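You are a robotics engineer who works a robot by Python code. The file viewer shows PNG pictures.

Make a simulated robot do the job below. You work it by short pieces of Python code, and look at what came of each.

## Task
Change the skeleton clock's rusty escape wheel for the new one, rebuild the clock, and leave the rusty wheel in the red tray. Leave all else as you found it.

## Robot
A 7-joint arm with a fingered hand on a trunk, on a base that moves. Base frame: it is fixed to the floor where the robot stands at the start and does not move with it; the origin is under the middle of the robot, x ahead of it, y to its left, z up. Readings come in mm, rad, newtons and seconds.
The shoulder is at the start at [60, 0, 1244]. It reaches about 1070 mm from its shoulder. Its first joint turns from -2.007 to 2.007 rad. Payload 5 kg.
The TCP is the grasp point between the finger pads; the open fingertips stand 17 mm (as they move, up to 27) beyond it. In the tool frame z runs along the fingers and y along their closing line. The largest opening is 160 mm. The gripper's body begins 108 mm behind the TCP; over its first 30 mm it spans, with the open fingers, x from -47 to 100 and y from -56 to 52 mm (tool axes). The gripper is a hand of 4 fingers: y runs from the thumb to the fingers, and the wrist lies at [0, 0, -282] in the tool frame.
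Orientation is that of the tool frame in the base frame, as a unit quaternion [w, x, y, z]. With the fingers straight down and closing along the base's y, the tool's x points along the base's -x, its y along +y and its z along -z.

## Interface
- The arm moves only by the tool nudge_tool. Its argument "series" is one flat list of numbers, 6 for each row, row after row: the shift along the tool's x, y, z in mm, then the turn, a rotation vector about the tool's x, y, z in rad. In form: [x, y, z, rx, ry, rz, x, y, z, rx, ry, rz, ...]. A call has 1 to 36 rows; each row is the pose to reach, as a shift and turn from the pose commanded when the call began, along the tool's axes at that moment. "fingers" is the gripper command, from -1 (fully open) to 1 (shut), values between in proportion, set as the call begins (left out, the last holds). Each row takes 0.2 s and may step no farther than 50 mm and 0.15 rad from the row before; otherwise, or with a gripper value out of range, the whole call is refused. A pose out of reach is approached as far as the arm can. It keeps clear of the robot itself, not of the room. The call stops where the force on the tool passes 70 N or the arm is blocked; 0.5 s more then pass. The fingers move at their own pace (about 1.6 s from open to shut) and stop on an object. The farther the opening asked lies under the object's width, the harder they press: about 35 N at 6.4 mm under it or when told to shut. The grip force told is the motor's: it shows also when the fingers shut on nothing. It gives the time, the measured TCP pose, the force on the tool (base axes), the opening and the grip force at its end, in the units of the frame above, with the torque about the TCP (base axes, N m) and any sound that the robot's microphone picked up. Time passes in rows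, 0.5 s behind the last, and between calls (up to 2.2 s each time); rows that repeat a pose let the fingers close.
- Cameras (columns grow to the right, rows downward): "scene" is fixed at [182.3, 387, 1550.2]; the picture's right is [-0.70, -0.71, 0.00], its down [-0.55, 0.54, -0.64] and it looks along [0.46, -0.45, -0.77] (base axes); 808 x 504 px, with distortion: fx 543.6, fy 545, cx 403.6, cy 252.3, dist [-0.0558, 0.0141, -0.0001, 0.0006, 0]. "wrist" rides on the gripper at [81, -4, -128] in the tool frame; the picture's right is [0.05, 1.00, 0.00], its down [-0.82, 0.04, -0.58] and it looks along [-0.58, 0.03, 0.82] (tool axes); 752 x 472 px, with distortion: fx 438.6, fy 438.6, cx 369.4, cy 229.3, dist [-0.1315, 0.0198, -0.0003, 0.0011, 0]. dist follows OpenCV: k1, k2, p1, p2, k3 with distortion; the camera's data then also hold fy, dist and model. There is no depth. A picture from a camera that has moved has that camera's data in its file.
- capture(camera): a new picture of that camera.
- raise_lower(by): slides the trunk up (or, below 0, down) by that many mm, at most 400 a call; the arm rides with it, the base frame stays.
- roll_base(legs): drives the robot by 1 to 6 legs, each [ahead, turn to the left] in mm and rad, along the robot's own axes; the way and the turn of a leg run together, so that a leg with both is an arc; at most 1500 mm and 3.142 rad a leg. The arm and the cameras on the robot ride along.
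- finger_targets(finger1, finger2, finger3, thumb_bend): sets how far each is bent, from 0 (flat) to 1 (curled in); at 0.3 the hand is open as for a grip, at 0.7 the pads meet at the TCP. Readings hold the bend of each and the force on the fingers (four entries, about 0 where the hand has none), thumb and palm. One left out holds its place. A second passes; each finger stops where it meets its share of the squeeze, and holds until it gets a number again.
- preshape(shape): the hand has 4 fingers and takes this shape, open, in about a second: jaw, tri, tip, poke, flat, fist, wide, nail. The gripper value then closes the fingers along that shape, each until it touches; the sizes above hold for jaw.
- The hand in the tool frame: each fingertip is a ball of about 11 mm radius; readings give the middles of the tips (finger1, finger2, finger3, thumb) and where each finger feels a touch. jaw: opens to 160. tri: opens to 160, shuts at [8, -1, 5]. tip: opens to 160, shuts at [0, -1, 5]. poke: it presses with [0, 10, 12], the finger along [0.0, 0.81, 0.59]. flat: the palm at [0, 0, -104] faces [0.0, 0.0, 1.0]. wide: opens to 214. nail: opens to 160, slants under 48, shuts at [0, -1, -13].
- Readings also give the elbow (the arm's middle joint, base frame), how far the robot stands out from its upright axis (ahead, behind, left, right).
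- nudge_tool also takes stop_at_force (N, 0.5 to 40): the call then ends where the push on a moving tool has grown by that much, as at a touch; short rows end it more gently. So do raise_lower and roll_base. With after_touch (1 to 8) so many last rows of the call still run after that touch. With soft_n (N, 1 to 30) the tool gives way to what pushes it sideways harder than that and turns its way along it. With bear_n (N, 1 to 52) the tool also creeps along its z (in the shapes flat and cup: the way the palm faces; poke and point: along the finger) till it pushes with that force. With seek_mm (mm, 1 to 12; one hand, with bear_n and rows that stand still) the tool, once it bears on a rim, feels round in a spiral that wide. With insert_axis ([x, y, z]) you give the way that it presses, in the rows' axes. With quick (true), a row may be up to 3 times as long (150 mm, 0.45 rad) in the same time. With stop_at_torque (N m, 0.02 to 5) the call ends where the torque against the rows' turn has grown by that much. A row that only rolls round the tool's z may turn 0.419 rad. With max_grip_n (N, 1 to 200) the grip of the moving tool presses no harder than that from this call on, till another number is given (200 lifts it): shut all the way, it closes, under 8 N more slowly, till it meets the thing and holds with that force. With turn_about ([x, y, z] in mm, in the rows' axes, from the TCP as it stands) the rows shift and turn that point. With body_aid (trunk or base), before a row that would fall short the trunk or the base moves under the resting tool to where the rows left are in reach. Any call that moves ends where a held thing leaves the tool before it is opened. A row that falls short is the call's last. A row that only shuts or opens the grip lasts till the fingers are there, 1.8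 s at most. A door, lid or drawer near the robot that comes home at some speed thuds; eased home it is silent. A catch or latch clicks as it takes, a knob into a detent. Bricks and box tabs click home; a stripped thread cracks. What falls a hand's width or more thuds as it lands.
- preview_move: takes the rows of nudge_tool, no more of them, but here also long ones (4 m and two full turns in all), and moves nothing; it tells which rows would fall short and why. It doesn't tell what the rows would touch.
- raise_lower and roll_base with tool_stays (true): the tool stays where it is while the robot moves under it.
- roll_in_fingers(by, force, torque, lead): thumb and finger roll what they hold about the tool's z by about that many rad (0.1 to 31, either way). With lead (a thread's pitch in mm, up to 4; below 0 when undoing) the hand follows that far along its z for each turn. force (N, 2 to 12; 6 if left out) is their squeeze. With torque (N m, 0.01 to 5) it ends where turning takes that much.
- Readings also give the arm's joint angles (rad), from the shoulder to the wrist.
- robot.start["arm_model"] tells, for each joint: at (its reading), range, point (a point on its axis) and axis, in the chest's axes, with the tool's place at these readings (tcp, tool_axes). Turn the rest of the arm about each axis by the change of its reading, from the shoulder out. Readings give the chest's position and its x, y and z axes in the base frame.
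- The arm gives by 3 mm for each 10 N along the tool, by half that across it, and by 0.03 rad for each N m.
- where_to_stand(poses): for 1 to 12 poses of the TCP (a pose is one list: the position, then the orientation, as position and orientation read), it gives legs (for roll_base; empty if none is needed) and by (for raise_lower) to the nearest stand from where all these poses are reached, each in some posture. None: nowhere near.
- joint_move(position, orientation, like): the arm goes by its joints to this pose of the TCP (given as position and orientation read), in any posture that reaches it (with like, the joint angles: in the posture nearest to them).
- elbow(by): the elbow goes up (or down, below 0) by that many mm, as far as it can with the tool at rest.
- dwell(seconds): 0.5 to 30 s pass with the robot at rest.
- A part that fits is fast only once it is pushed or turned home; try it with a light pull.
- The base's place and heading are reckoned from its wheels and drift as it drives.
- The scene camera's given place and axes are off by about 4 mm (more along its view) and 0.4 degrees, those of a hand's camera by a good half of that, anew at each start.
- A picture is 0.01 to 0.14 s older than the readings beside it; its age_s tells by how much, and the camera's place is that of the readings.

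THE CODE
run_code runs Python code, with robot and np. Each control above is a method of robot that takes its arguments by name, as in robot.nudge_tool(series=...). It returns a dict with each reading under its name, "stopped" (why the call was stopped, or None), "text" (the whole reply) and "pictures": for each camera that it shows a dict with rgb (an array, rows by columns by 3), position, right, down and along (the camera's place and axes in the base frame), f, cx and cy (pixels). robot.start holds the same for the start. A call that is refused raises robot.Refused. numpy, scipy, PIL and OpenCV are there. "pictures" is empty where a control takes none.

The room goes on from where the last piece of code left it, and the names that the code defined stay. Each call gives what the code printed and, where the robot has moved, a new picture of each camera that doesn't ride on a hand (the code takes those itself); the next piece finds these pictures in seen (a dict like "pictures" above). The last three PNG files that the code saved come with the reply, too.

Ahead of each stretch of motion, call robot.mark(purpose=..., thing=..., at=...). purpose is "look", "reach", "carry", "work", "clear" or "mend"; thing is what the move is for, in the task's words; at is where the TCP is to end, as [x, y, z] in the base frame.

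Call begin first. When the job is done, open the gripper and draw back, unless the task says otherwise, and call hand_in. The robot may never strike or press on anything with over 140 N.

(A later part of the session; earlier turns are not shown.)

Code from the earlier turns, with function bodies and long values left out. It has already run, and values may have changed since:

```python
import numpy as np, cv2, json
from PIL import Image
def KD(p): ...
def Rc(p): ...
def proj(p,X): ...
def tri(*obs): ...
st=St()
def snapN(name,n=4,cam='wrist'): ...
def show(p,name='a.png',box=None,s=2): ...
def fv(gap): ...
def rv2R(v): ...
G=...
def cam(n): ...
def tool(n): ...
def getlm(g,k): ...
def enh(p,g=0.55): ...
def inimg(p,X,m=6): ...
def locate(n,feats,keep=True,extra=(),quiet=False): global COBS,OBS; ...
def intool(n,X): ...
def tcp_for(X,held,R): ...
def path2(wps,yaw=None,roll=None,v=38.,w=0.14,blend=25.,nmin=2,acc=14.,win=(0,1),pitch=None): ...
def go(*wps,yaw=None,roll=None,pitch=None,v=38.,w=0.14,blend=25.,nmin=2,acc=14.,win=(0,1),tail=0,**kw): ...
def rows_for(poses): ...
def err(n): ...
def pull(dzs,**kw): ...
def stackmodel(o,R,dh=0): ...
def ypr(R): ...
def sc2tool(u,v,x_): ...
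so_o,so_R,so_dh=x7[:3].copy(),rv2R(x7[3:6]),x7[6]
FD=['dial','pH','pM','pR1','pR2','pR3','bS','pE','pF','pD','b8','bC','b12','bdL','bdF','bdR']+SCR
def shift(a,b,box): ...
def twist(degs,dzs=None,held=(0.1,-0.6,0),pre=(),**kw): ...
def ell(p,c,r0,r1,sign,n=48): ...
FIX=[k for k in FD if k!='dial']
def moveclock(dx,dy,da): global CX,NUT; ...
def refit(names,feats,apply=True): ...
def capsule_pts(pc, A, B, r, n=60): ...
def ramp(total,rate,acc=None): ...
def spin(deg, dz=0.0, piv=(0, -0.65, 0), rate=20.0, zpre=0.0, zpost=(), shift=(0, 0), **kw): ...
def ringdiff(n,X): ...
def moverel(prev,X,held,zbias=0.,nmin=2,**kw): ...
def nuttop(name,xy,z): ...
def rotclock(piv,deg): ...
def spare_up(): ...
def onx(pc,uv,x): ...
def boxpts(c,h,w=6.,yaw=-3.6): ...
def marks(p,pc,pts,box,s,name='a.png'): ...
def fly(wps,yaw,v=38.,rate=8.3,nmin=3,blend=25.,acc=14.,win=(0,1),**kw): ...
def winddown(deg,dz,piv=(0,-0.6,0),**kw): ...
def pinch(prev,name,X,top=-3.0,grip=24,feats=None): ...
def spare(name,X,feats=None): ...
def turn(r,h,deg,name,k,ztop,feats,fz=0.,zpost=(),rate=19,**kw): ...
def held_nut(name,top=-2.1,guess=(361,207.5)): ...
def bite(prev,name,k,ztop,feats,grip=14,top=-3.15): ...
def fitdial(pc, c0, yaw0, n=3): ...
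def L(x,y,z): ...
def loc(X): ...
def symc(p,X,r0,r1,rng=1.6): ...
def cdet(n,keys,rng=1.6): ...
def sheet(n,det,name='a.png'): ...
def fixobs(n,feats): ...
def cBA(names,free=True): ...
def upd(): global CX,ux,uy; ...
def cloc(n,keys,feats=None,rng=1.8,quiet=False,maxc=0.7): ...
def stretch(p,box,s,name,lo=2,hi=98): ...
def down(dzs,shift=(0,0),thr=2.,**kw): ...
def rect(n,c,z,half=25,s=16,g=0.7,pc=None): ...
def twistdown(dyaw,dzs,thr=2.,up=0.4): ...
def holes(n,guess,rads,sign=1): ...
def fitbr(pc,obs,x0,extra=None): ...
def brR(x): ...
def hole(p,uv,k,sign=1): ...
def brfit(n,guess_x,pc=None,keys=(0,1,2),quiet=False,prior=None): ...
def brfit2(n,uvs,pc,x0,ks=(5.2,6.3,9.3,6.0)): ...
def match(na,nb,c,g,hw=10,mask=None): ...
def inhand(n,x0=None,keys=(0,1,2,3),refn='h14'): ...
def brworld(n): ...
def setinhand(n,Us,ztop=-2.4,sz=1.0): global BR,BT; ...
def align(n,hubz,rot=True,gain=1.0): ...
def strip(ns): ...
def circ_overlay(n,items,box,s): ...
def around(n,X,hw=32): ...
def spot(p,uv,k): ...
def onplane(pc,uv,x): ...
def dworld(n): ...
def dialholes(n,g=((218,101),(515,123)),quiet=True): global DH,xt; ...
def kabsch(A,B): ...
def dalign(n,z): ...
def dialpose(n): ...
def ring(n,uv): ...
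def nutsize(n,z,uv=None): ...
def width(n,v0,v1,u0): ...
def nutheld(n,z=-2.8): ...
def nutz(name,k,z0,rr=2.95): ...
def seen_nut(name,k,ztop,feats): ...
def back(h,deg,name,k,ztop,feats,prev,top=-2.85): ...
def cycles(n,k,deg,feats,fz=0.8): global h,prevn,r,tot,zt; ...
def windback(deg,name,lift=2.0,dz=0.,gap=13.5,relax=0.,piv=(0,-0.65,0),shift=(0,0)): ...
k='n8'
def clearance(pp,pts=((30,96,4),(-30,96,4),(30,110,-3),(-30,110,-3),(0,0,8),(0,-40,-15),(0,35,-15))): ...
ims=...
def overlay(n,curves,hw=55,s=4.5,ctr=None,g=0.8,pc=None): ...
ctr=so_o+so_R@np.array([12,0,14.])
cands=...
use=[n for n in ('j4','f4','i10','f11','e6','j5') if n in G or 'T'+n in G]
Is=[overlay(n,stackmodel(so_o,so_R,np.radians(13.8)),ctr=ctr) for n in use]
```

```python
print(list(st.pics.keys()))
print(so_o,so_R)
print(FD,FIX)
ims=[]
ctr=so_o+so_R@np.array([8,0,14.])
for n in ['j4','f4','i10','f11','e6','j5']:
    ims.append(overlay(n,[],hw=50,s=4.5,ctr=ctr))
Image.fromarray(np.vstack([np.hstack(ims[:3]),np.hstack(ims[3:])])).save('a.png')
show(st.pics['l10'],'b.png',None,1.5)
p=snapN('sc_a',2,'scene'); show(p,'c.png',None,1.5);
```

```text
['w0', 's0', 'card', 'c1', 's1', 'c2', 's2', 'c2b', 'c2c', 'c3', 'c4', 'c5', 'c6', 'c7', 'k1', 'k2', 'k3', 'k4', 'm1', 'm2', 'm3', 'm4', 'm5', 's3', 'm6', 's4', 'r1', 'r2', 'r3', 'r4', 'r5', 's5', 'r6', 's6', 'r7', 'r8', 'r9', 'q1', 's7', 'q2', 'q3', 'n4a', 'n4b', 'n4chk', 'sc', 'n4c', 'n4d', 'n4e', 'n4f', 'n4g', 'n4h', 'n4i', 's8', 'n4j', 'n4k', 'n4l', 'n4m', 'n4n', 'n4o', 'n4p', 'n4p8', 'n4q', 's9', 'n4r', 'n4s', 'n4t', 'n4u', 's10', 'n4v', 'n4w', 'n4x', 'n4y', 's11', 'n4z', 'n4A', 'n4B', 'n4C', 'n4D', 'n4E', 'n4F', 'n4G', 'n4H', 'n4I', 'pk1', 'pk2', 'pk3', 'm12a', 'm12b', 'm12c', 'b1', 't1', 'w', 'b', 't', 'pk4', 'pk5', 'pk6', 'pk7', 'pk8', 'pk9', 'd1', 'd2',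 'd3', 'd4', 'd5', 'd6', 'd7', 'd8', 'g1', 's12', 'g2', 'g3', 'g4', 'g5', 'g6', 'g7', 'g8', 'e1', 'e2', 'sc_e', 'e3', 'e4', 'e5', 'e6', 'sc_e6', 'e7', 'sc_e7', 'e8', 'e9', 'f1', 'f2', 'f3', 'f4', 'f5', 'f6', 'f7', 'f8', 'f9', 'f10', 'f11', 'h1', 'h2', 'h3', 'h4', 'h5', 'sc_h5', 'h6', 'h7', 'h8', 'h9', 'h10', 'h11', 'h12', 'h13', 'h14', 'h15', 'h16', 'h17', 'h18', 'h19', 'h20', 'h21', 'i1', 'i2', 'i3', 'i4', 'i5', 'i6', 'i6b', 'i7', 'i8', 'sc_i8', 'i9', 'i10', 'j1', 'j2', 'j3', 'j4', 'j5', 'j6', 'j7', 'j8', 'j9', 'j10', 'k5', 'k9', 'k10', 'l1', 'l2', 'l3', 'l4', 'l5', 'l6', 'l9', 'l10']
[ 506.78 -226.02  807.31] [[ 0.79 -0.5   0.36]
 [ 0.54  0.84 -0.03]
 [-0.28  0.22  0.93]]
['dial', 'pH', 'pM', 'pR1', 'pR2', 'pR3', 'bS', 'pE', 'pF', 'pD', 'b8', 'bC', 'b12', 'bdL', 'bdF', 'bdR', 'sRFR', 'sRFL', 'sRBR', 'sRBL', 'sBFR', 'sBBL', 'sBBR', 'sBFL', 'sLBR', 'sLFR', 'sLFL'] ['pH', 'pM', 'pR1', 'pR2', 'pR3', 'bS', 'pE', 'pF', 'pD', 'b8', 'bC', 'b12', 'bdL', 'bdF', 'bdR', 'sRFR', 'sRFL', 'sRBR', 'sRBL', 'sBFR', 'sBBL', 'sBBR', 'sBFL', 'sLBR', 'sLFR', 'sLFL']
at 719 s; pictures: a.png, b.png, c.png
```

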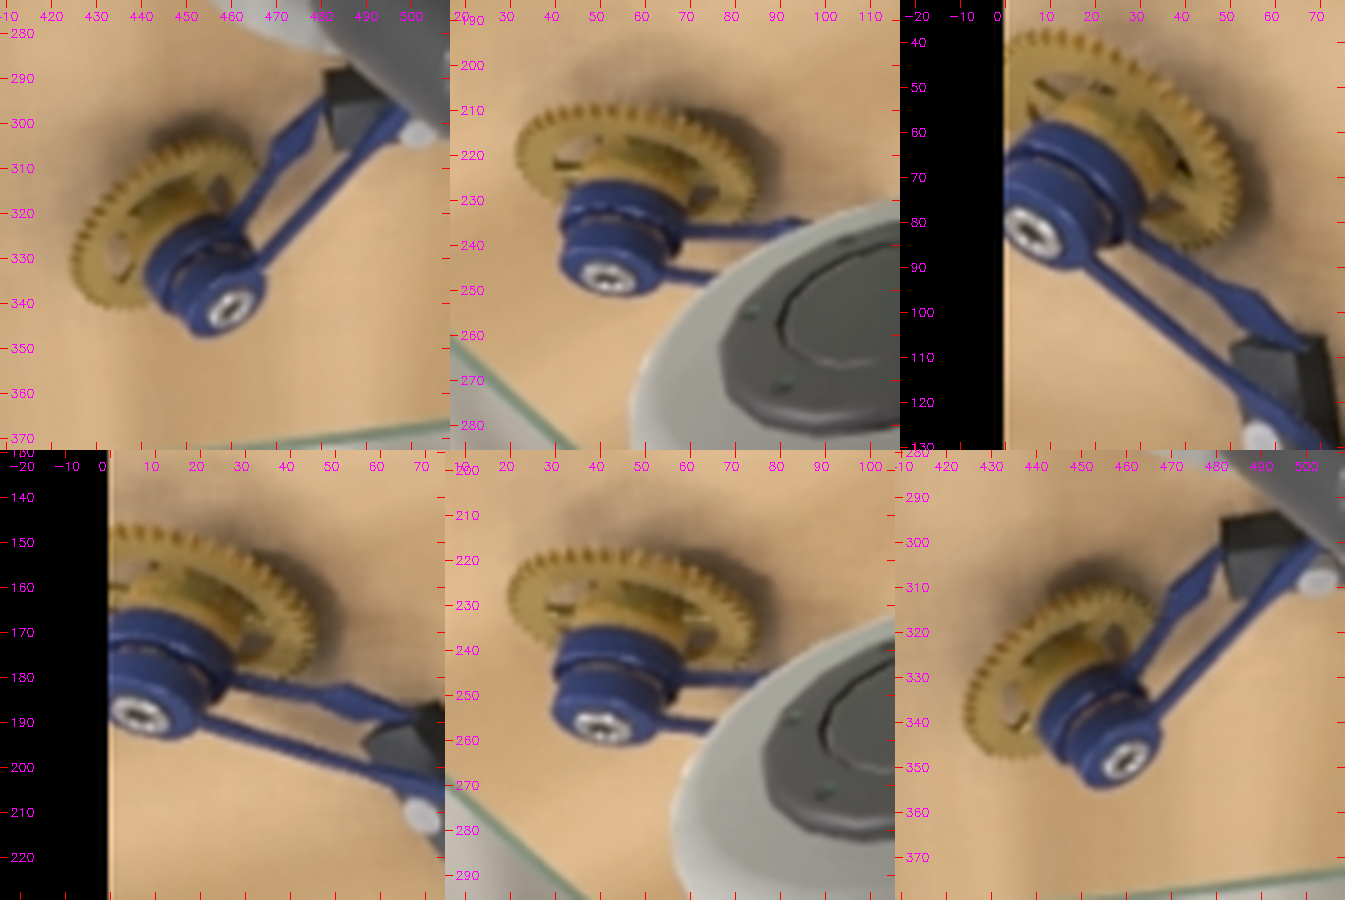

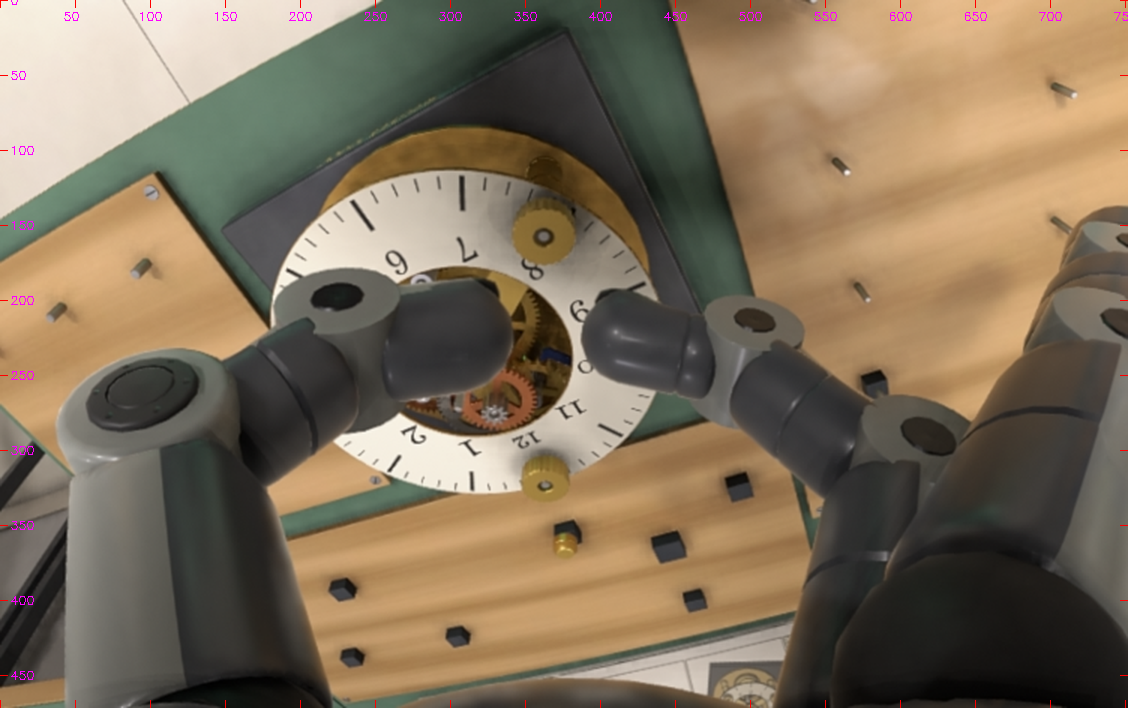

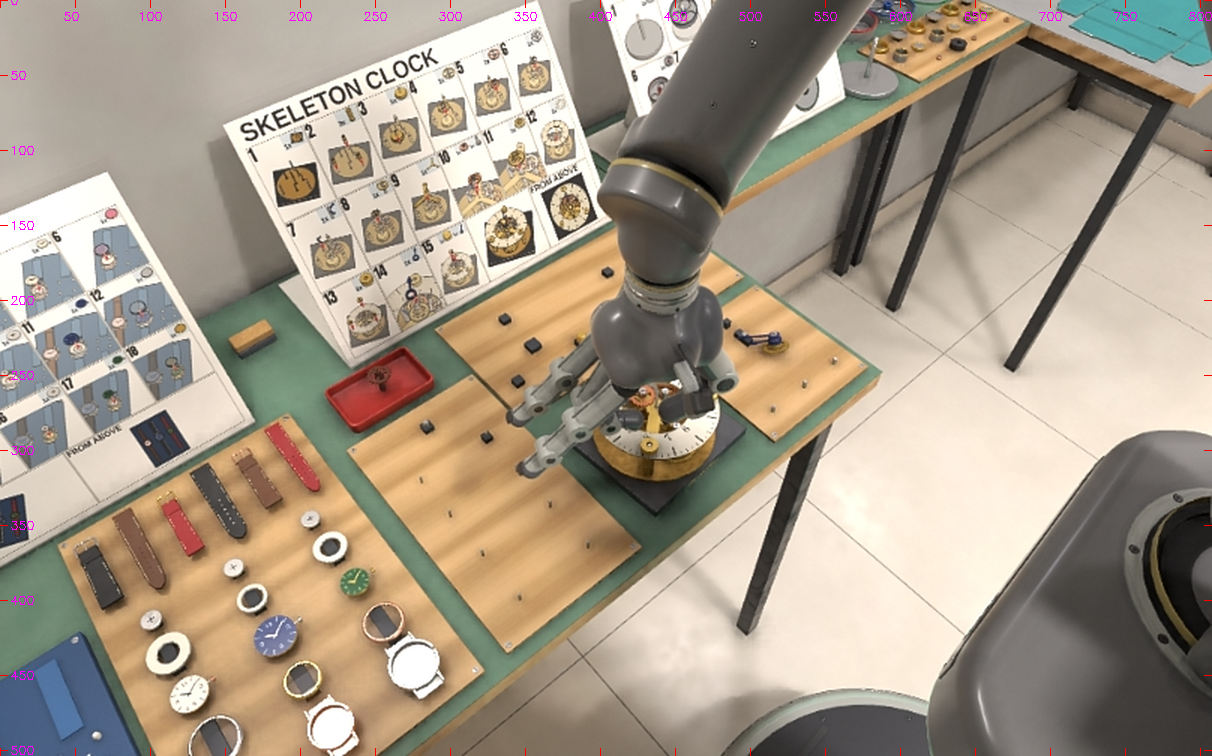

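```python
a=show(st.pics['w0'],None,None,1.0); b=show(st.pics['c1'],None,None,1.0); c=show(st.pics['m1'],None,None,1.0); d=show(st.pics['m3'],None,None,1.0)
Image.fromarray(np.vstack([np.hstack([a,b]),np.hstack([c,d])])).save('a.png')
Rs=np.c_[-so_R[:,0],so_R[:,1],-so_R[:,2]]
print(np.linalg.det(Rs),ypr(Rs))
top=so_o+so_R@np.array([0,0,23.4]); print(top)
for k in ['pH','pM','pR1','pR2','pR3','bS','pE','pF','pD','b8','bC','b12']: print(k,getlm(G,k))
Pg=tcp_for(top,(0,-0.7,-3.4),Rs); print(Pg)
for q in [(30,95,4),(-30,95,4),(30,123,-12),(-30,123,-12)]: print(q,Pg+Rs@np.array(q,float))
```

```text
1.0 [30.64 12.58 16.9 ]
[ 515.12 -226.75  829.17]
pH [ 550.04 -156.93  816.02]
pM [ 546.55 -211.78  816.1 ]
pR1 [ 445.31 -260.1   815.33]
pR2 [ 448.93 -205.46  815.23]
pR3 [ 452.53 -150.53  815.01]
bS [ 575.82 -213.33  815.56]
pE [536.67 116.62 817.37]
pF [594.87 113.21 816.73]
pD [474.97 120.77 816.92]
b8 [686.64  32.59 812.09]
bC [716.93 -16.99 811.88]
b12 [774.96 -20.72 812.02]
[ 513.56 -226.05  826.14]
(30, 95, 4) [ 441.15 -162.42  851.61]
(-30, 95, 4) [ 488.6  -129.89  834.58]
(30, 123, -12) [ 432.92 -139.41  872.65]
(-30, 123, -12) [ 480.37 -106.88  855.62]
at 719 s; pictures: a.png
```

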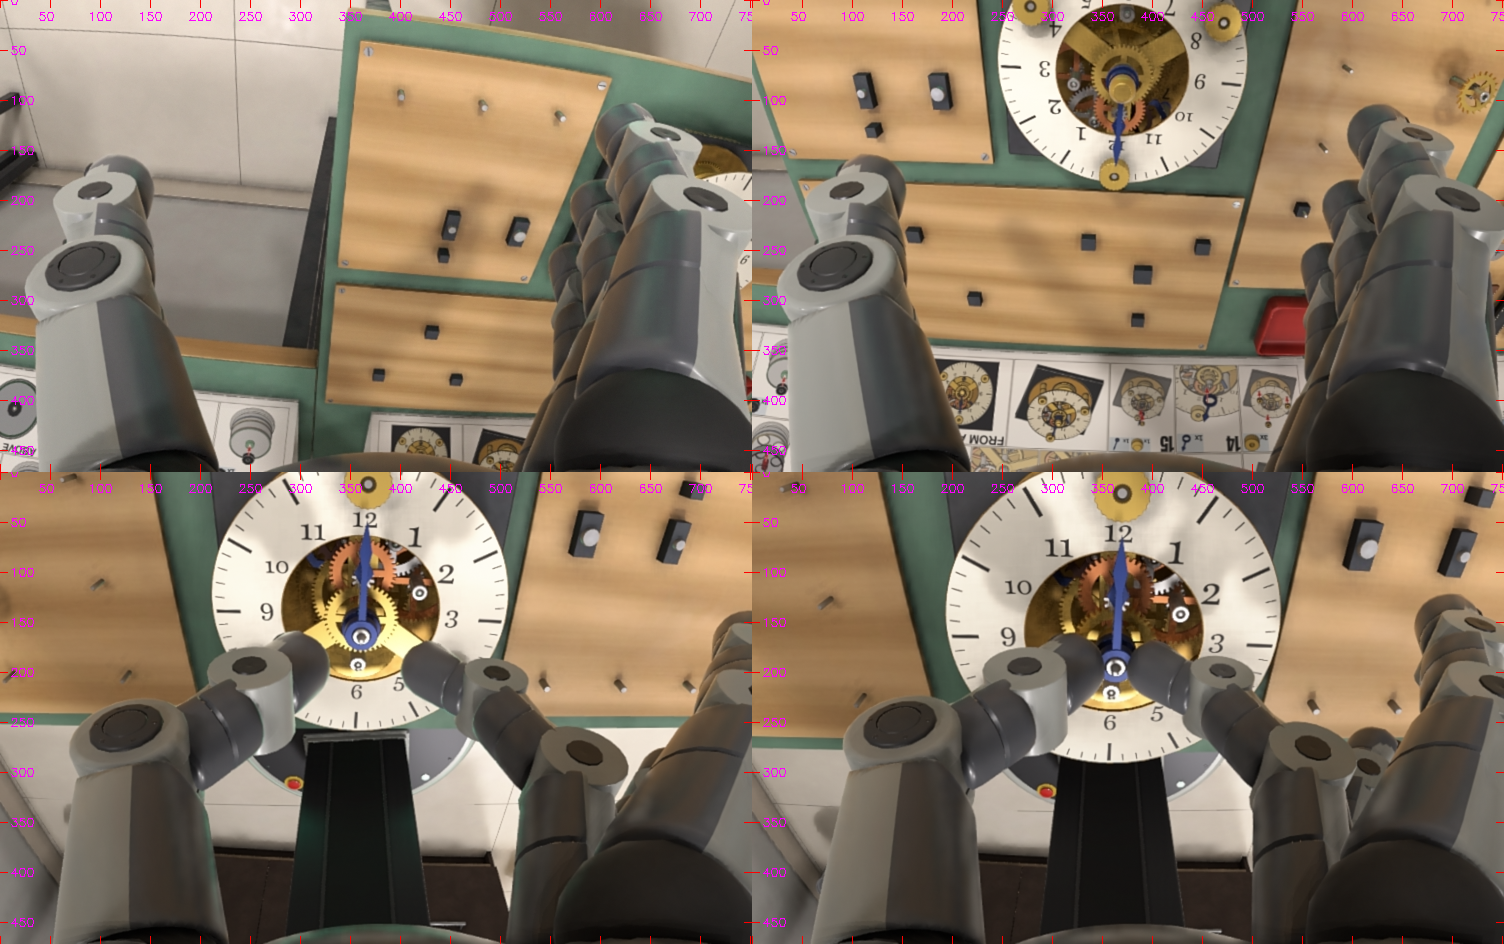

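```python
ax=so_R[:,2]; yS,rS,pS=ypr(Rs)
Ph=Pg+35*ax
wps=[np.array([505,-100,912.]),Pg+70*ax,Ph]
pp,_,_,_=path2(wps,yaw=yS,roll=rS,pitch=pS,v=36.,win=(0.05,0.85))
print(len(pp))
print(clearance([(st.p,st.R)]+pp,pts=((30,124,-13),(-30,124,-13),(0,0,8),(0,-40,-15),(0,35,-15))))
print(robot.preview_move(series=rows_for(pp))['text'][:600])
```

```text
12
(np.float64(17.383554138596534), ((-30, 124, -13), array([ 492.71, -107.16,  889.46]), 868.5))
every row is in reach
fingertips at the last pose, as now bent (base frame): [[446.0, -140.0, 909.0], [522.0, -212.0, 874.0], [494.0, -108.0, 890.0], [542.0, -244.0, 868.0]]
at 719 s; pictures: scene
```

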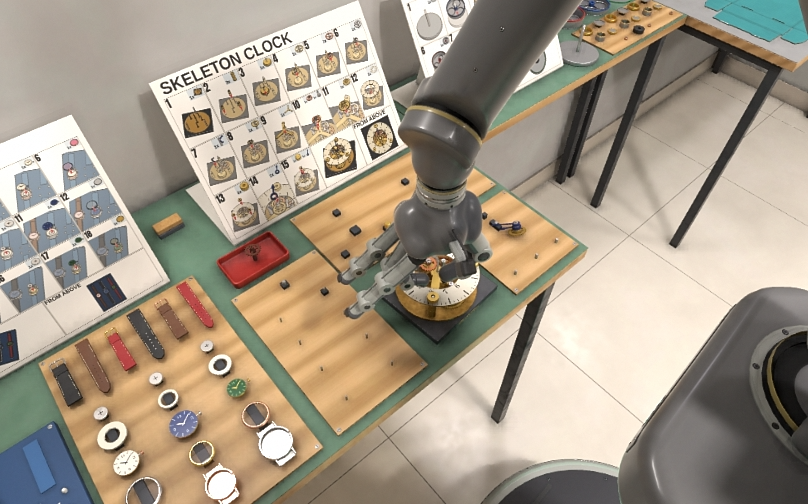

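```python
robot.mark(purpose='reach',thing='the hands with their wheels',at=[float(x) for x in Pg])
r=go(*wps,yaw=yS,roll=rS,pitch=pS,v=36.,win=(0.05,0.85),tail=1,fingers=fv(24))
p=snapN('u1'); locate('u1',FIX,keep=False)
show(p,'a.png',None,1.5)
ctr=so_o+so_R@np.array([8,0,14.])
I=np.hstack([overlay('u1',[],hw=70,s=5,ctr=ctr),overlay('u1',stackmodel(so_o,so_R,np.radians(13.8)),hw=70,s=5,ctr=ctr)]); Image.fromarray(I).save('b.png')
```

```text
t 721.7 stop None | pos [525.8, -228.8, 859.5] cmd [ 526.03 -227.14  858.83] d [-0.23 -1.66  0.67] drot [ 2.  6. -3.] | F [0.0, 0.3, 0.2] T [0.01, 0.0, -0.02] gap 21.8 gf 0.0 ff [0.1, 0.0, 0.0, 0.0, 0.0, 0.1]
    joints allow a turn about the tool's z of: [6.283, -0.524]
u1 tool [ 526.  -228.5  858.7] -cmd [-0.03 -1.36 -0.13] rot [ 2.05  5.77 -2.81] sd [0.13 0.12 0.18] | used {'pH': 0.4, 'pM': 0.4, 'pR2': 0.2, 'sRFL': 0.1, 'sRBL': 0.2, 'bS': 0.5, 'bdF': 0.2} bad ['pD']
at 722 s; pictures: scene, a.png, b.png
```

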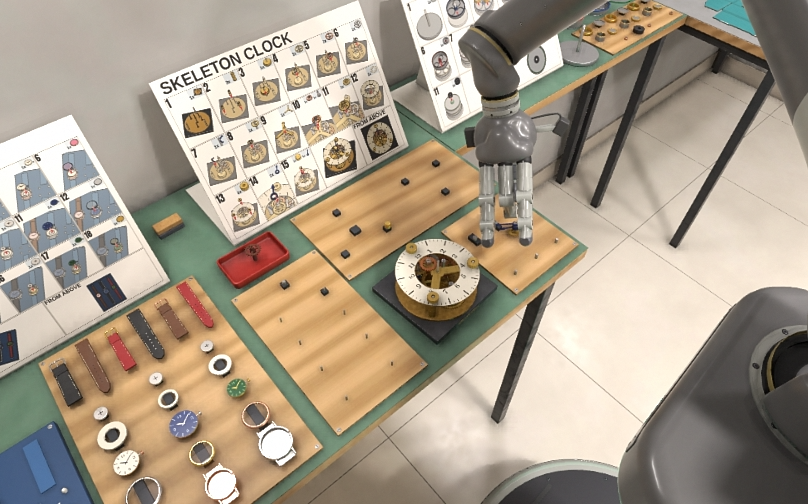

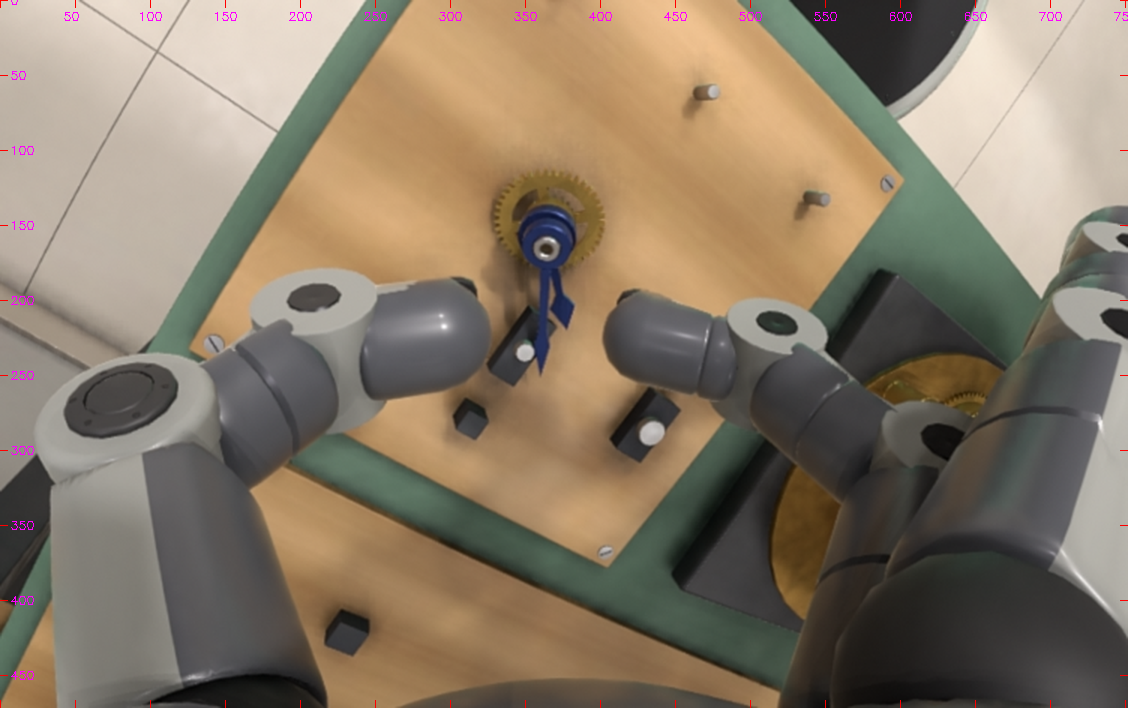

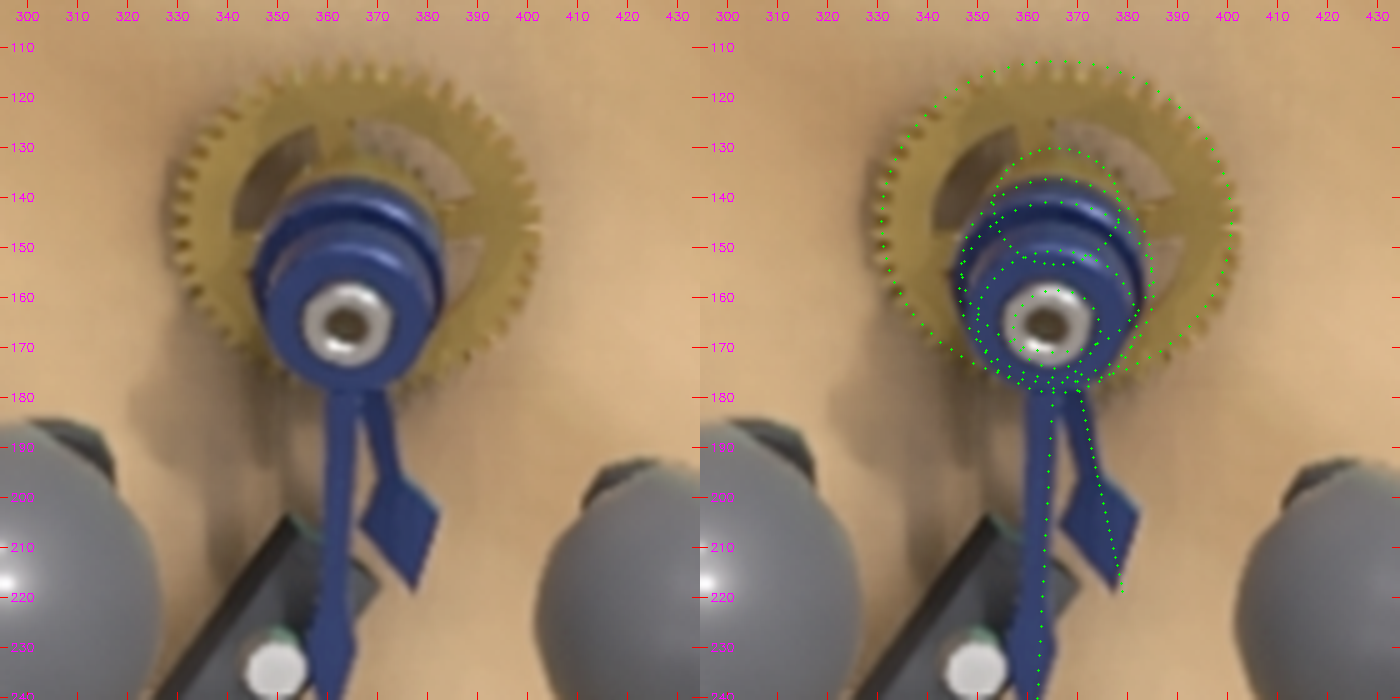

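```python
def tubetop(n,X0,pc=None,hw=13,s=8):
    pc=cam(n) if pc is None else pc; u=proj(pc,X0); im=st.pics[n]['rgb'].astype(float)
    x0,y0=int(round(u[0]))-hw,int(round(u[1]))-hw
    if x0<0: x0=0
    c=im[y0:y0+2*hw+1,x0:x0+2*hw+1]; c=cv2.resize(c,None,fx=s,fy=s,interpolation=cv2.INTER_CUBIC)
    rb=c[...,0]/(c[...,2]+1)   # blue hub: low; tube: ~1
    m=(rb>0.8).astype(np.uint8); k,lab=cv2.connectedComponents(m)
    cu=((u-[x0,y0]+.5)*s).astype(int); l=lab[cu[1],cu[0]]
    mm=(lab==l).astype(np.uint8); cs,_=cv2.findContours(mm,cv2.RETR_EXTERNAL,cv2.CHAIN_APPROX_NONE); e=cv2.fitEllipse(max(cs,key=len))
    return np.array([(e[0][0]+.5)/s-.5+x0,(e[0][1]+.5)/s-.5+y0]),np.array(e[1])/s
T0=so_o+so_R@[0,0,24.5]; obs=[]
for n in ['u1','j4','f4','e6','j5','i10','f11']:
    try:
        uv,ax_=tubetop(n,T0); print(n,uv,ax_,uv-proj(cam(n),T0)); obs.append((cam(n),*uv))
    except Exception as e: print(n,e)
print(tri(*obs),T0)
print(tri(*obs[:5]))
```

```text
u1 [363.91 165.22] [16.78 18.37] [-1.95 -1.1 ]
j4 [462.38 345.91] [24.05 33.48] [2.74 2.78]
f4 [ 48.09 252.07] [24.3  33.23] [-2.19  3.56]
e6 [ 37.04 261.27] [24.04 33.13] [-1.86  2.98]
j5 [462.37 352.93] [24.14 33.37] [2.72 2.59]
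i10 [ 7.98 88.22] [16.99 27.45] [4.2  5.97]
f11 [ 10.87 195.55] [18.87 31.82] [5.6  6.03]
(array([ 517.15, -227.06,  831.54]), [1.95, 0.84, 1.63, 1.43, 0.68, 2.91, 3.18]) [ 515.51 -226.78  830.19]
(array([ 516.3 , -228.25,  831.69]), [0.8, 0.61, 0.41, 0.28, 0.64])
at 722 s; pictures: none, as the robot has not moved
```

```python
def bore(n,uv0,hw=3.2):
    im=st.pics[n]['rgb'].astype(float)[...,0]; uv=np.array(uv0,float); s=8
    for it in range(4):
        g=np.arange(-hw,hw+.01,1/s); U,V=np.meshgrid(uv[0]+g,uv[1]+g); c=cv2.remap(im.astype(np.float32),U.astype(np.float32),V.astype(np.float32),cv2.INTER_CUBIC)
        rr=np.hypot(U-uv[0],V-uv[1])<hw; lo=c[rr].min(); hi=np.percentile(c[rr],90); w=np.clip((lo+0.5*(hi-lo))-c,0,None)*rr
        uv=np.array([(w*U).sum(),(w*V).sum()])/w.sum()
    return uv
obs=[]
for n,uv0 in [('u1',(364,165.3)),('j4',(459.5,341)),('f4',(51.5,247)),('e6',(40.5,257)),('j5',(459.5,348.5)),('i10',(7,81.5)),('f11',(6.5,188.5))]:
    uv=bore(n,uv0,5 if n=='u1' else 3); print(n,uv,uv-proj(cam(n),T0)); obs.append((cam(n),*uv))
Tt,res=tri(*obs); print(Tt,res,T0)
print(tri(*obs[:5]))
# wheel outline: tips of teeth in u1
def rectplane(n,o,R,z,half=20,s=20,g=0.8,pc=None):
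    pc=cam(n) if pc is None else pc; N=int(2*half*s); ii,jj=np.mgrid[0:N,0:N]
    Xl=np.stack([half-(ii+.5)/s,half-(jj+.5)/s,np.full((N,N),z)],-1).reshape(-1,3); X=o+Xl@R.T
    K,D=KD(pc); Xc=(X-np.array(pc['position']))@Rc(pc); x=Xc[:,:2]/Xc[:,2:]; r2=(x**2).sum(1,keepdims=True)
    xd=x*(1+D[0]*r2+D[1]*r2**2)+np.c_[2*D[2]*x[:,0]*x[:,1]+D[3]*(r2[:,0]+2*x[:,0]**2),D[2]*(r2[:,0]+2*x[:,1]**2)+2*D[3]*x[:,0]*x[:,1]]
    u=(K[0,0]*xd[:,0]+K[0,2]).reshape(N,N).astype(np.float32); v=(K[1,1]*xd[:,1]+K[1,2]).reshape(N,N).astype(np.float32)
    I=cv2.remap(pc['rgb'],u,v,cv2.INTER_CUBIC); return (255*(I/255.)**g).astype(np.uint8)
ims=[]
for n in ['u1','j4','f4','i10']:
    I=rectplane(n,so_o,so_R,5.4,20,16); cv2.circle(I,(320,320),int(15.8*16),(0,255,0),1); ims.append(I)
Image.fromarray(np.vstack([np.hstack(ims[:2]),np.hstack(ims[2:])])).save('a.png')
```

```text
u1 [363.89 165.54] [-1.97 -0.79]
j4 [459.73 341.48] [ 0.09 -1.65]
f4 [ 51.23 247.42] [ 0.96 -1.09]
e6 [ 40.01 257.41] [ 1.12 -0.88]
j5 [459.58 348.8 ] [-0.07 -1.54]
i10 [ 5.55 82.22] [ 1.78 -0.03]
f11 [  6.22 188.56] [ 0.95 -0.96]
[ 515.69 -227.18  828.72] [0.06, 0.15, 0.15, 0.13, 0.06, 0.3, 0.23] [ 515.51 -226.78  830.19]
(array([ 515.68, -227.23,  828.68]), [0.03, 0.15, 0.13, 0.14, 0.05])
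at 722 s; pictures: a.png
```

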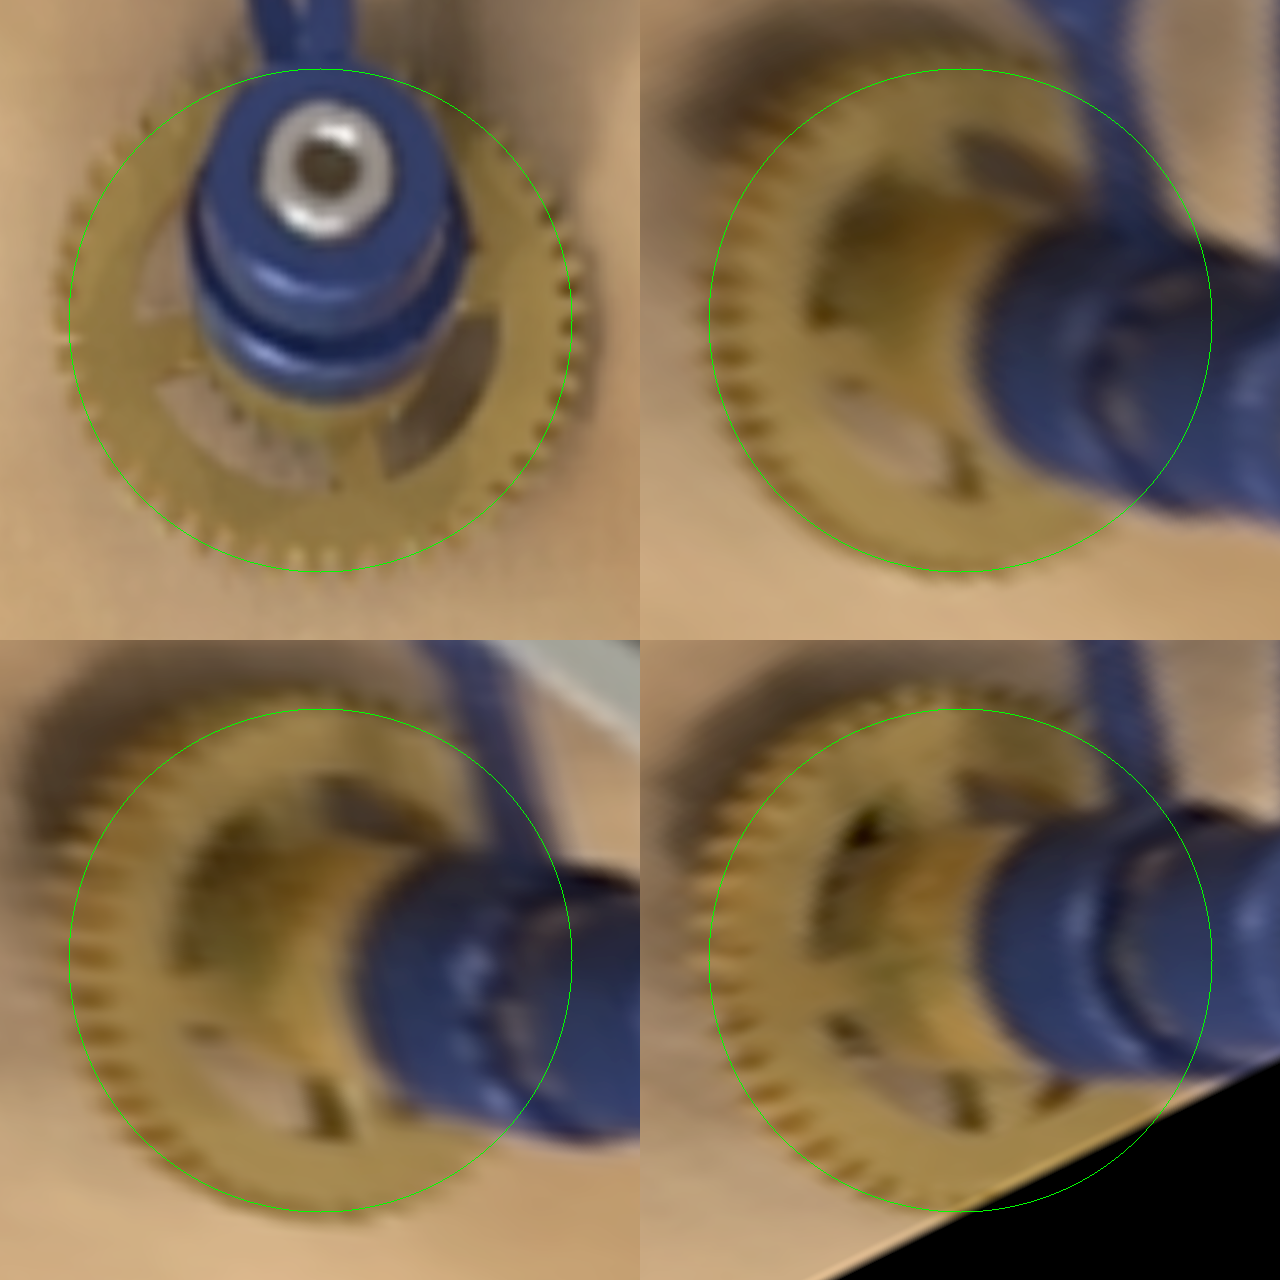

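```python
from scipy.optimize import least_squares
from scipy.spatial import ConvexHull
def bluemask(n):
    im=st.pics[n]['rgb'].astype(float); return im[...,2]-im[...,0]
def polys(pc,o,R,q):
    # q: zM0,zM1,rM,zH0,zH1,rH
    a=np.linspace(0,2*np.pi,48,endpoint=False); out=[]
    for z0,z1,r in ((q[0],q[1],q[2]),(q[3],q[4],q[5])):
        X=np.vstack([np.c_[r*np.cos(a),r*np.sin(a),np.full(48,z)] for z in (z0,z1)]); uv=proj(pc,o+X@R.T); out.append(uv[ConvexHull(uv).vertices])
    return out
def sdist(P,poly):
    # signed distance to convex polygon (ccw), >0 outside
    A=poly; B=np.roll(poly,-1,0); e=B-A; n=np.c_[e[:,1],-e[:,0]]; n/=np.linalg.norm(n,axis=1,keepdims=True)+1e-9
    return (((P[:,None,:]-A[None])*n[None]).sum(-1)).max(1)
def bluecontour(n,ctr,hw=40,s=6,pc=None):
    pc=cam(n) if pc is None else pc; u=proj(pc,ctr); x0,y0=max(0,int(u[0])-hw),max(0,int(u[1])-hw); im=st.pics[n]['rgb'].astype(np.float32)[y0:y0+2*hw,x0:x0+2*hw]
    c=cv2.resize(im,None,fx=s,fy=s,interpolation=cv2.INTER_CUBIC); d=c[...,0]-c[...,2]
    m=(d<np.percentile(d,75)*0.5+(-35)*0.5).astype(np.uint8)
    cs,_=cv2.findContours(m,cv2.RETR_EXTERNAL,cv2.CHAIN_APPROX_NONE); cu=((u-[x0,y0]+.5)*s)
    C=[k for k in cs if cv2.pointPolygonTest(k,(float(cu[0]),float(cu[1])),False)>=0][0][::4,0]
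    C=C[(C.min(1)>2)&(C[:,0]<c.shape[1]-3)&(C[:,1]<c.shape[0]-3)]
    return (C+.5)/s-.5+[x0,y0]
NS=['u1','j4','f4','e6','j5','i10','f11']
cH=so_o+so_R@[0,0,18.]
CT={n:bluecontour(n,cH) for n in NS}
def mk(x):
    R=rv2R(np.r_[x[3:5],0]@so_R.T)@so_R; return x[:3],R   # origin = bore top
def fres(x):
    o,R=mk(x); res=[(o-Tt)/0.15]
    for n in NS:
        pc=cam(n); P=CT[n]; ps=polys(pc,o,R,x[5:]); d=np.minimum(sdist(P,ps[0]),sdist(P,ps[1])); res.append(d/0.5)
    return np.concatenate(res)
x0=np.r_[Tt,0,0,-5,-0.2,6.7,-10.6,-5.9,8.3]
s=least_squares(fres,x0,loss='cauchy',f_scale=1.0,x_scale=[1,1,1,.05,.05,1,1,1,1,1,1]); print(s.x)
oT,RT=mk(s.x); print(RT,np.degrees(np.arccos(RT[2,2])))
ims=[]
for n in NS[:6]:
    pc=cam(n); u=proj(pc,cH); box=(int(u[0]-32),int(u[1]-32),int(u[0]+32),int(u[1]+32)); I=show(enh(st.pics[n],.7),None,box,7)
    for P in polys(pc,oT,RT,s.x[5:]): cv2.polylines(I,[((P+.5-box[:2])*7).astype(np.int32)],True,(0,255,0),1)
    for a,b in ((CT[n]+.5-box[:2])*7).astype(int): cv2.circle(I,(int(a),int(b)),0,(255,0,0),-1)
    ims.append(I)
Image.fromarray(np.vstack([np.hstack(ims[:3]),np.hstack(ims[3:])])).save('a.png')
```

```text
[ 515.73 -227.16  827.33    0.07    0.01   -4.04   -0.42    7.25  -10.12   -6.63    8.51]
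[[ 0.79 -0.47  0.4 ]
 [ 0.54  0.84 -0.08]
 [-0.3   0.28  0.91]] 23.949522725453217
Traceback (most recent call last):
  File "code285", line 42, in <module>
    Image.fromarray(np.vstack([np.hstack(ims[:3]),np.hstack(ims[3:])])).save('a.png')
                    ~~~~~~~~~^^^^^^^^^^^^^^^^^^^^^^^^^^^^^^^^^^^^^^^^^
ValueError: all the input array dimensions except for the concatenation axis must match exactly, but along dimension 1, the array at index 0 has size 1344 and the array at index 1 has size 1337
at 722 s; pictures: none, as the robot has not moved
```

```python
def fres2(y):
    x=np.r_[Tt,y]; return fres(x)[3:]
s=least_squares(fres2,np.r_[0,0,-5,-0.5,6.9,-11,-7,8.3],loss='cauchy',f_scale=1.0,x_scale=[.05,.05,1,1,1,1,1,1]); print(s.x)
xx=np.r_[Tt,s.x]; oT,RT=mk(xx); print(RT,np.degrees(np.arccos(RT[2,2])))
ims=[]
for n in NS[:6]:
    pc=cam(n); u=proj(pc,cH).astype(int); box=(u[0]-32,u[1]-32,u[0]+32,u[1]+32); I=show(enh(st.pics[n],.7),None,box,7)
    for P in polys(pc,oT,RT,xx[5:]): cv2.polylines(I,[((P+.5-np.array(box[:2]))*7).astype(np.int32)],True,(0,255,0),1)
    for a,b in ((CT[n]+.5-np.array(box[:2]))*7).astype(int): cv2.circle(I,(int(a),int(b)),0,(255,0,0),-1)
    ims.append(I)
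Image.fromarray(np.vstack([np.hstack(ims[:3]),np.hstack(ims[3:])])).save('a.png')
```

```text
[  0.02  -0.04 -11.59  -1.84   7.37 -11.15  -8.     8.57]
[[ 0.81 -0.49  0.34]
 [ 0.54  0.84 -0.07]
 [-0.25  0.24  0.94]] 20.076396051678408
at 722 s; pictures: a.png
```

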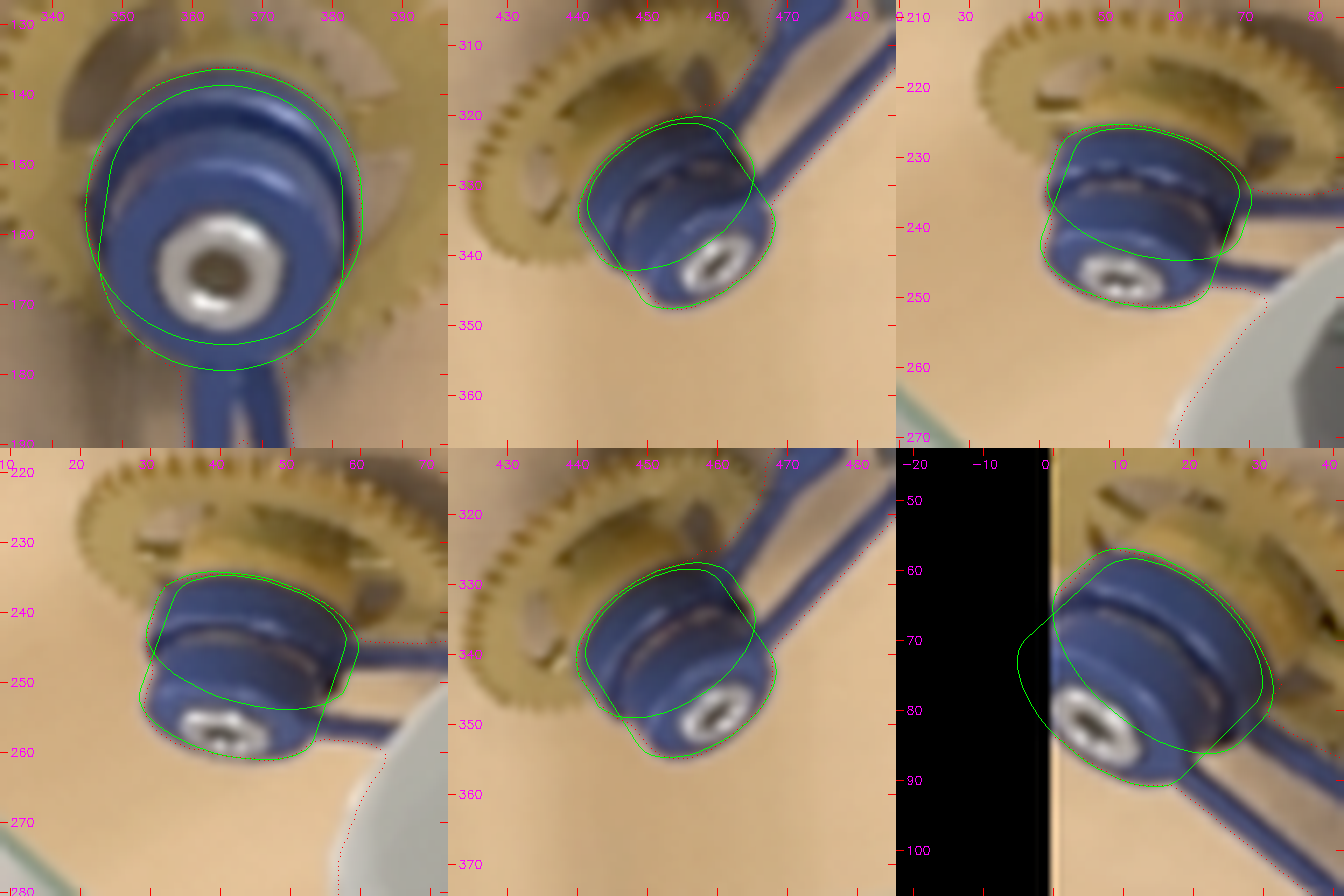

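```python
ax=np.array([0.365,-0.06,0.93]); ax/=np.linalg.norm(ax)
px=so_R[:,0]-ax*(so_R[:,0]@ax); px/=np.linalg.norm(px); RS=np.c_[px,np.cross(ax,px),ax]
Rs=np.c_[-RS[:,0],RS[:,1],-RS[:,2]]; yS,rS,pS=ypr(Rs); print(yS,rS,pS)
HT=Tt-1.2*ax; held=np.array([0,-0.7,-3.9])
Pg=tcp_for(HT,held,Rs); e=err('u1'); print(Pg,e)
r=go(Pg+7*ax-e,yaw=yS,roll=rS,pitch=pS,v=14.,nmin=3,tail=1)
p=snapN('u2'); locate('u2',FIX,keep=False)
uv=bore('u2',proj(cam('u2'),Tt),5.5); print(uv,uv-proj(cam('u2'),Tt))
print(intool('u2',HT), tool('u2')[1].T@ax)
show(enh(p,.8),'a.png',(270,110,470,290),5);
```

```text
30.137268105799926 14.189583346113876 16.576230459612812
[ 513.49 -226.29  824.15] [-0.03 -1.36 -0.13]
t 722.7 stop None | pos [516.8, -225.6, 832.0] cmd [ 516.07 -225.35  830.78] d [ 0.73 -0.25  1.22] drot [-4.  5. -2.] | F [0.8, -0.3, -0.1] T [0.02, 0.01, 0.0] gap 21.8 gf 0.0 ff [0.0, 0.1, 0.0, 0.1, 0.1, 0.0]
    joints allow a turn about the tool's z of: [6.283, -0.524]
u2 tool [ 516.47 -225.65  831.03] -cmd [ 0.4  -0.31  0.25] rot [-2.11  6.16 -2.57] sd [0.11 0.12 0.19] | used {'pH': 0.1, 'pM': 0.3, 'pR2': 1.0, 'sRFL': 0.0, 'sRBL': 0.0, 'bS': 0.2} bad []
[360.82 198.26] [0.02 0.08]
[ 0.79 -1.48  3.55] [ 0.01  0.   -1.  ]
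at 723 s; pictures: scene, a.png
```

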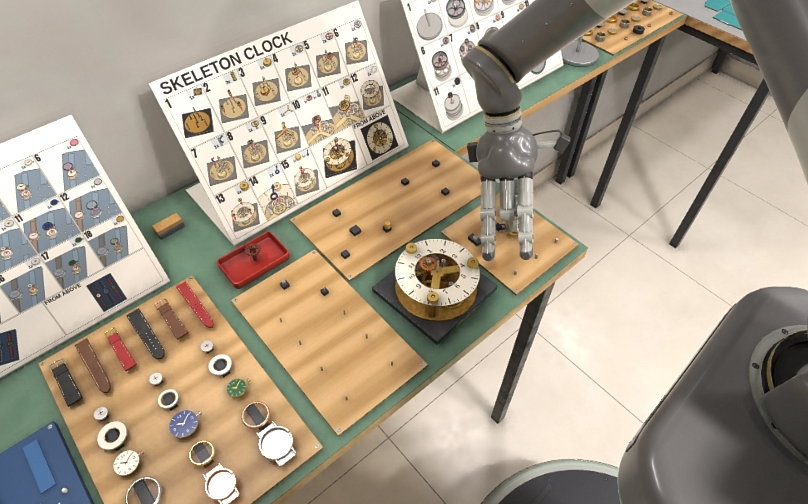

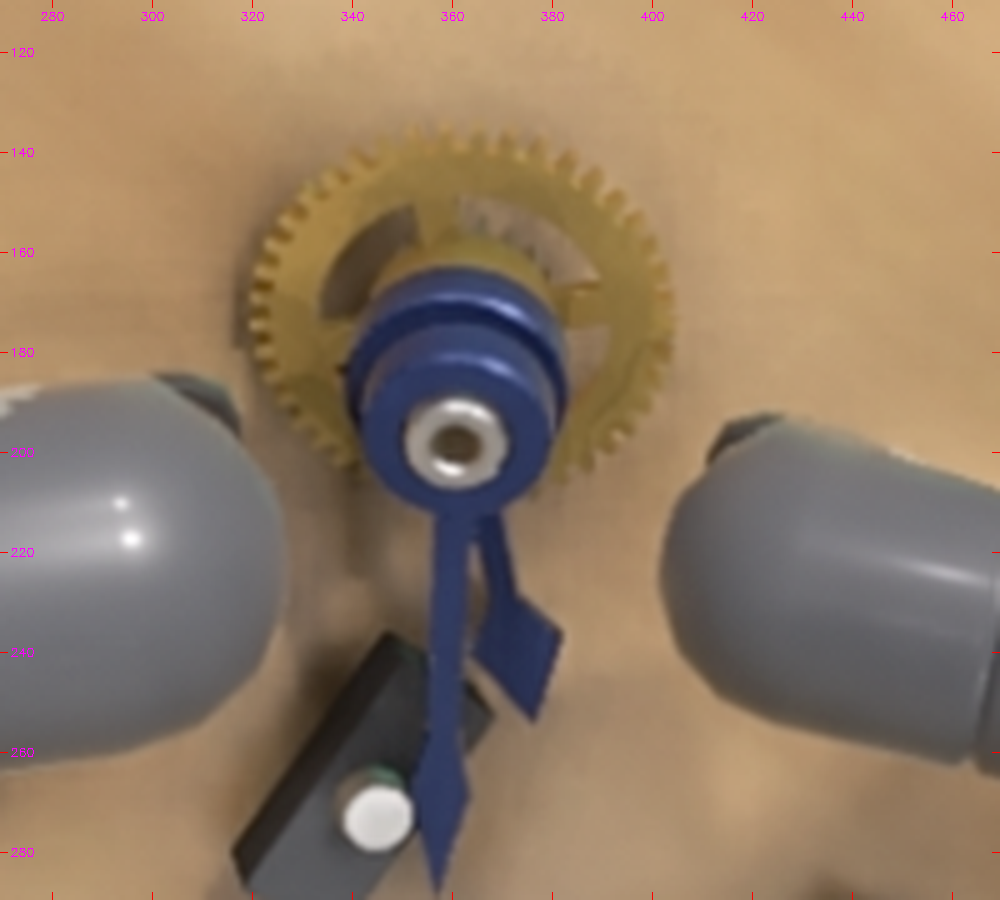

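```python
t,Rt=tool('u2'); d=tcp_for(HT,held,Rt)-t; print(d)
r=go(st.p+d,v=6.,nmin=3,tail=1)
p=snapN('u3'); locate('u3',FIX,keep=False)
uv=bore('u3',proj(cam('u3'),Tt),5.5); print(uv,uv-proj(cam('u3'),Tt))
print(intool('u3',HT), tool('u3')[1].T@ax)
show(enh(p,.8),'a.png',(270,120,470,300),5);
```

```text
[-3.   -0.64 -6.88]
t 723.6 stop None | pos [512.9, -226.8, 823.6] cmd [ 513.07 -225.98  823.91] d [-0.17 -0.82 -0.31] drot [-3.  6.  0.] | F [-0.4, -0.9, 0.0] T [0.0, 0.04, 0.01] gap 21.8 gf 0.0 ff [0.0, 0.0, 0.0, 0.0, 0.0, 0.0]
    joints allow a turn about the tool's z of: [6.283, -0.524]
u3 tool [ 513.75 -226.73  824.76] -cmd [ 0.68 -0.75  0.86] rot [-0.81  5.42 -1.55] sd [0.12 0.13 0.22] | used {'pH': 0.3, 'pM': 0.2, 'sRFL': 0.2, 'sRBL': 0.1, 'bS': 0.2} bad ['pR2']
[363.41 210.77] [-0.26 -0.11]
[-0.19 -0.34 -3.21] [ 0.  0. -1.]
at 724 s; pictures: scene, a.png
```

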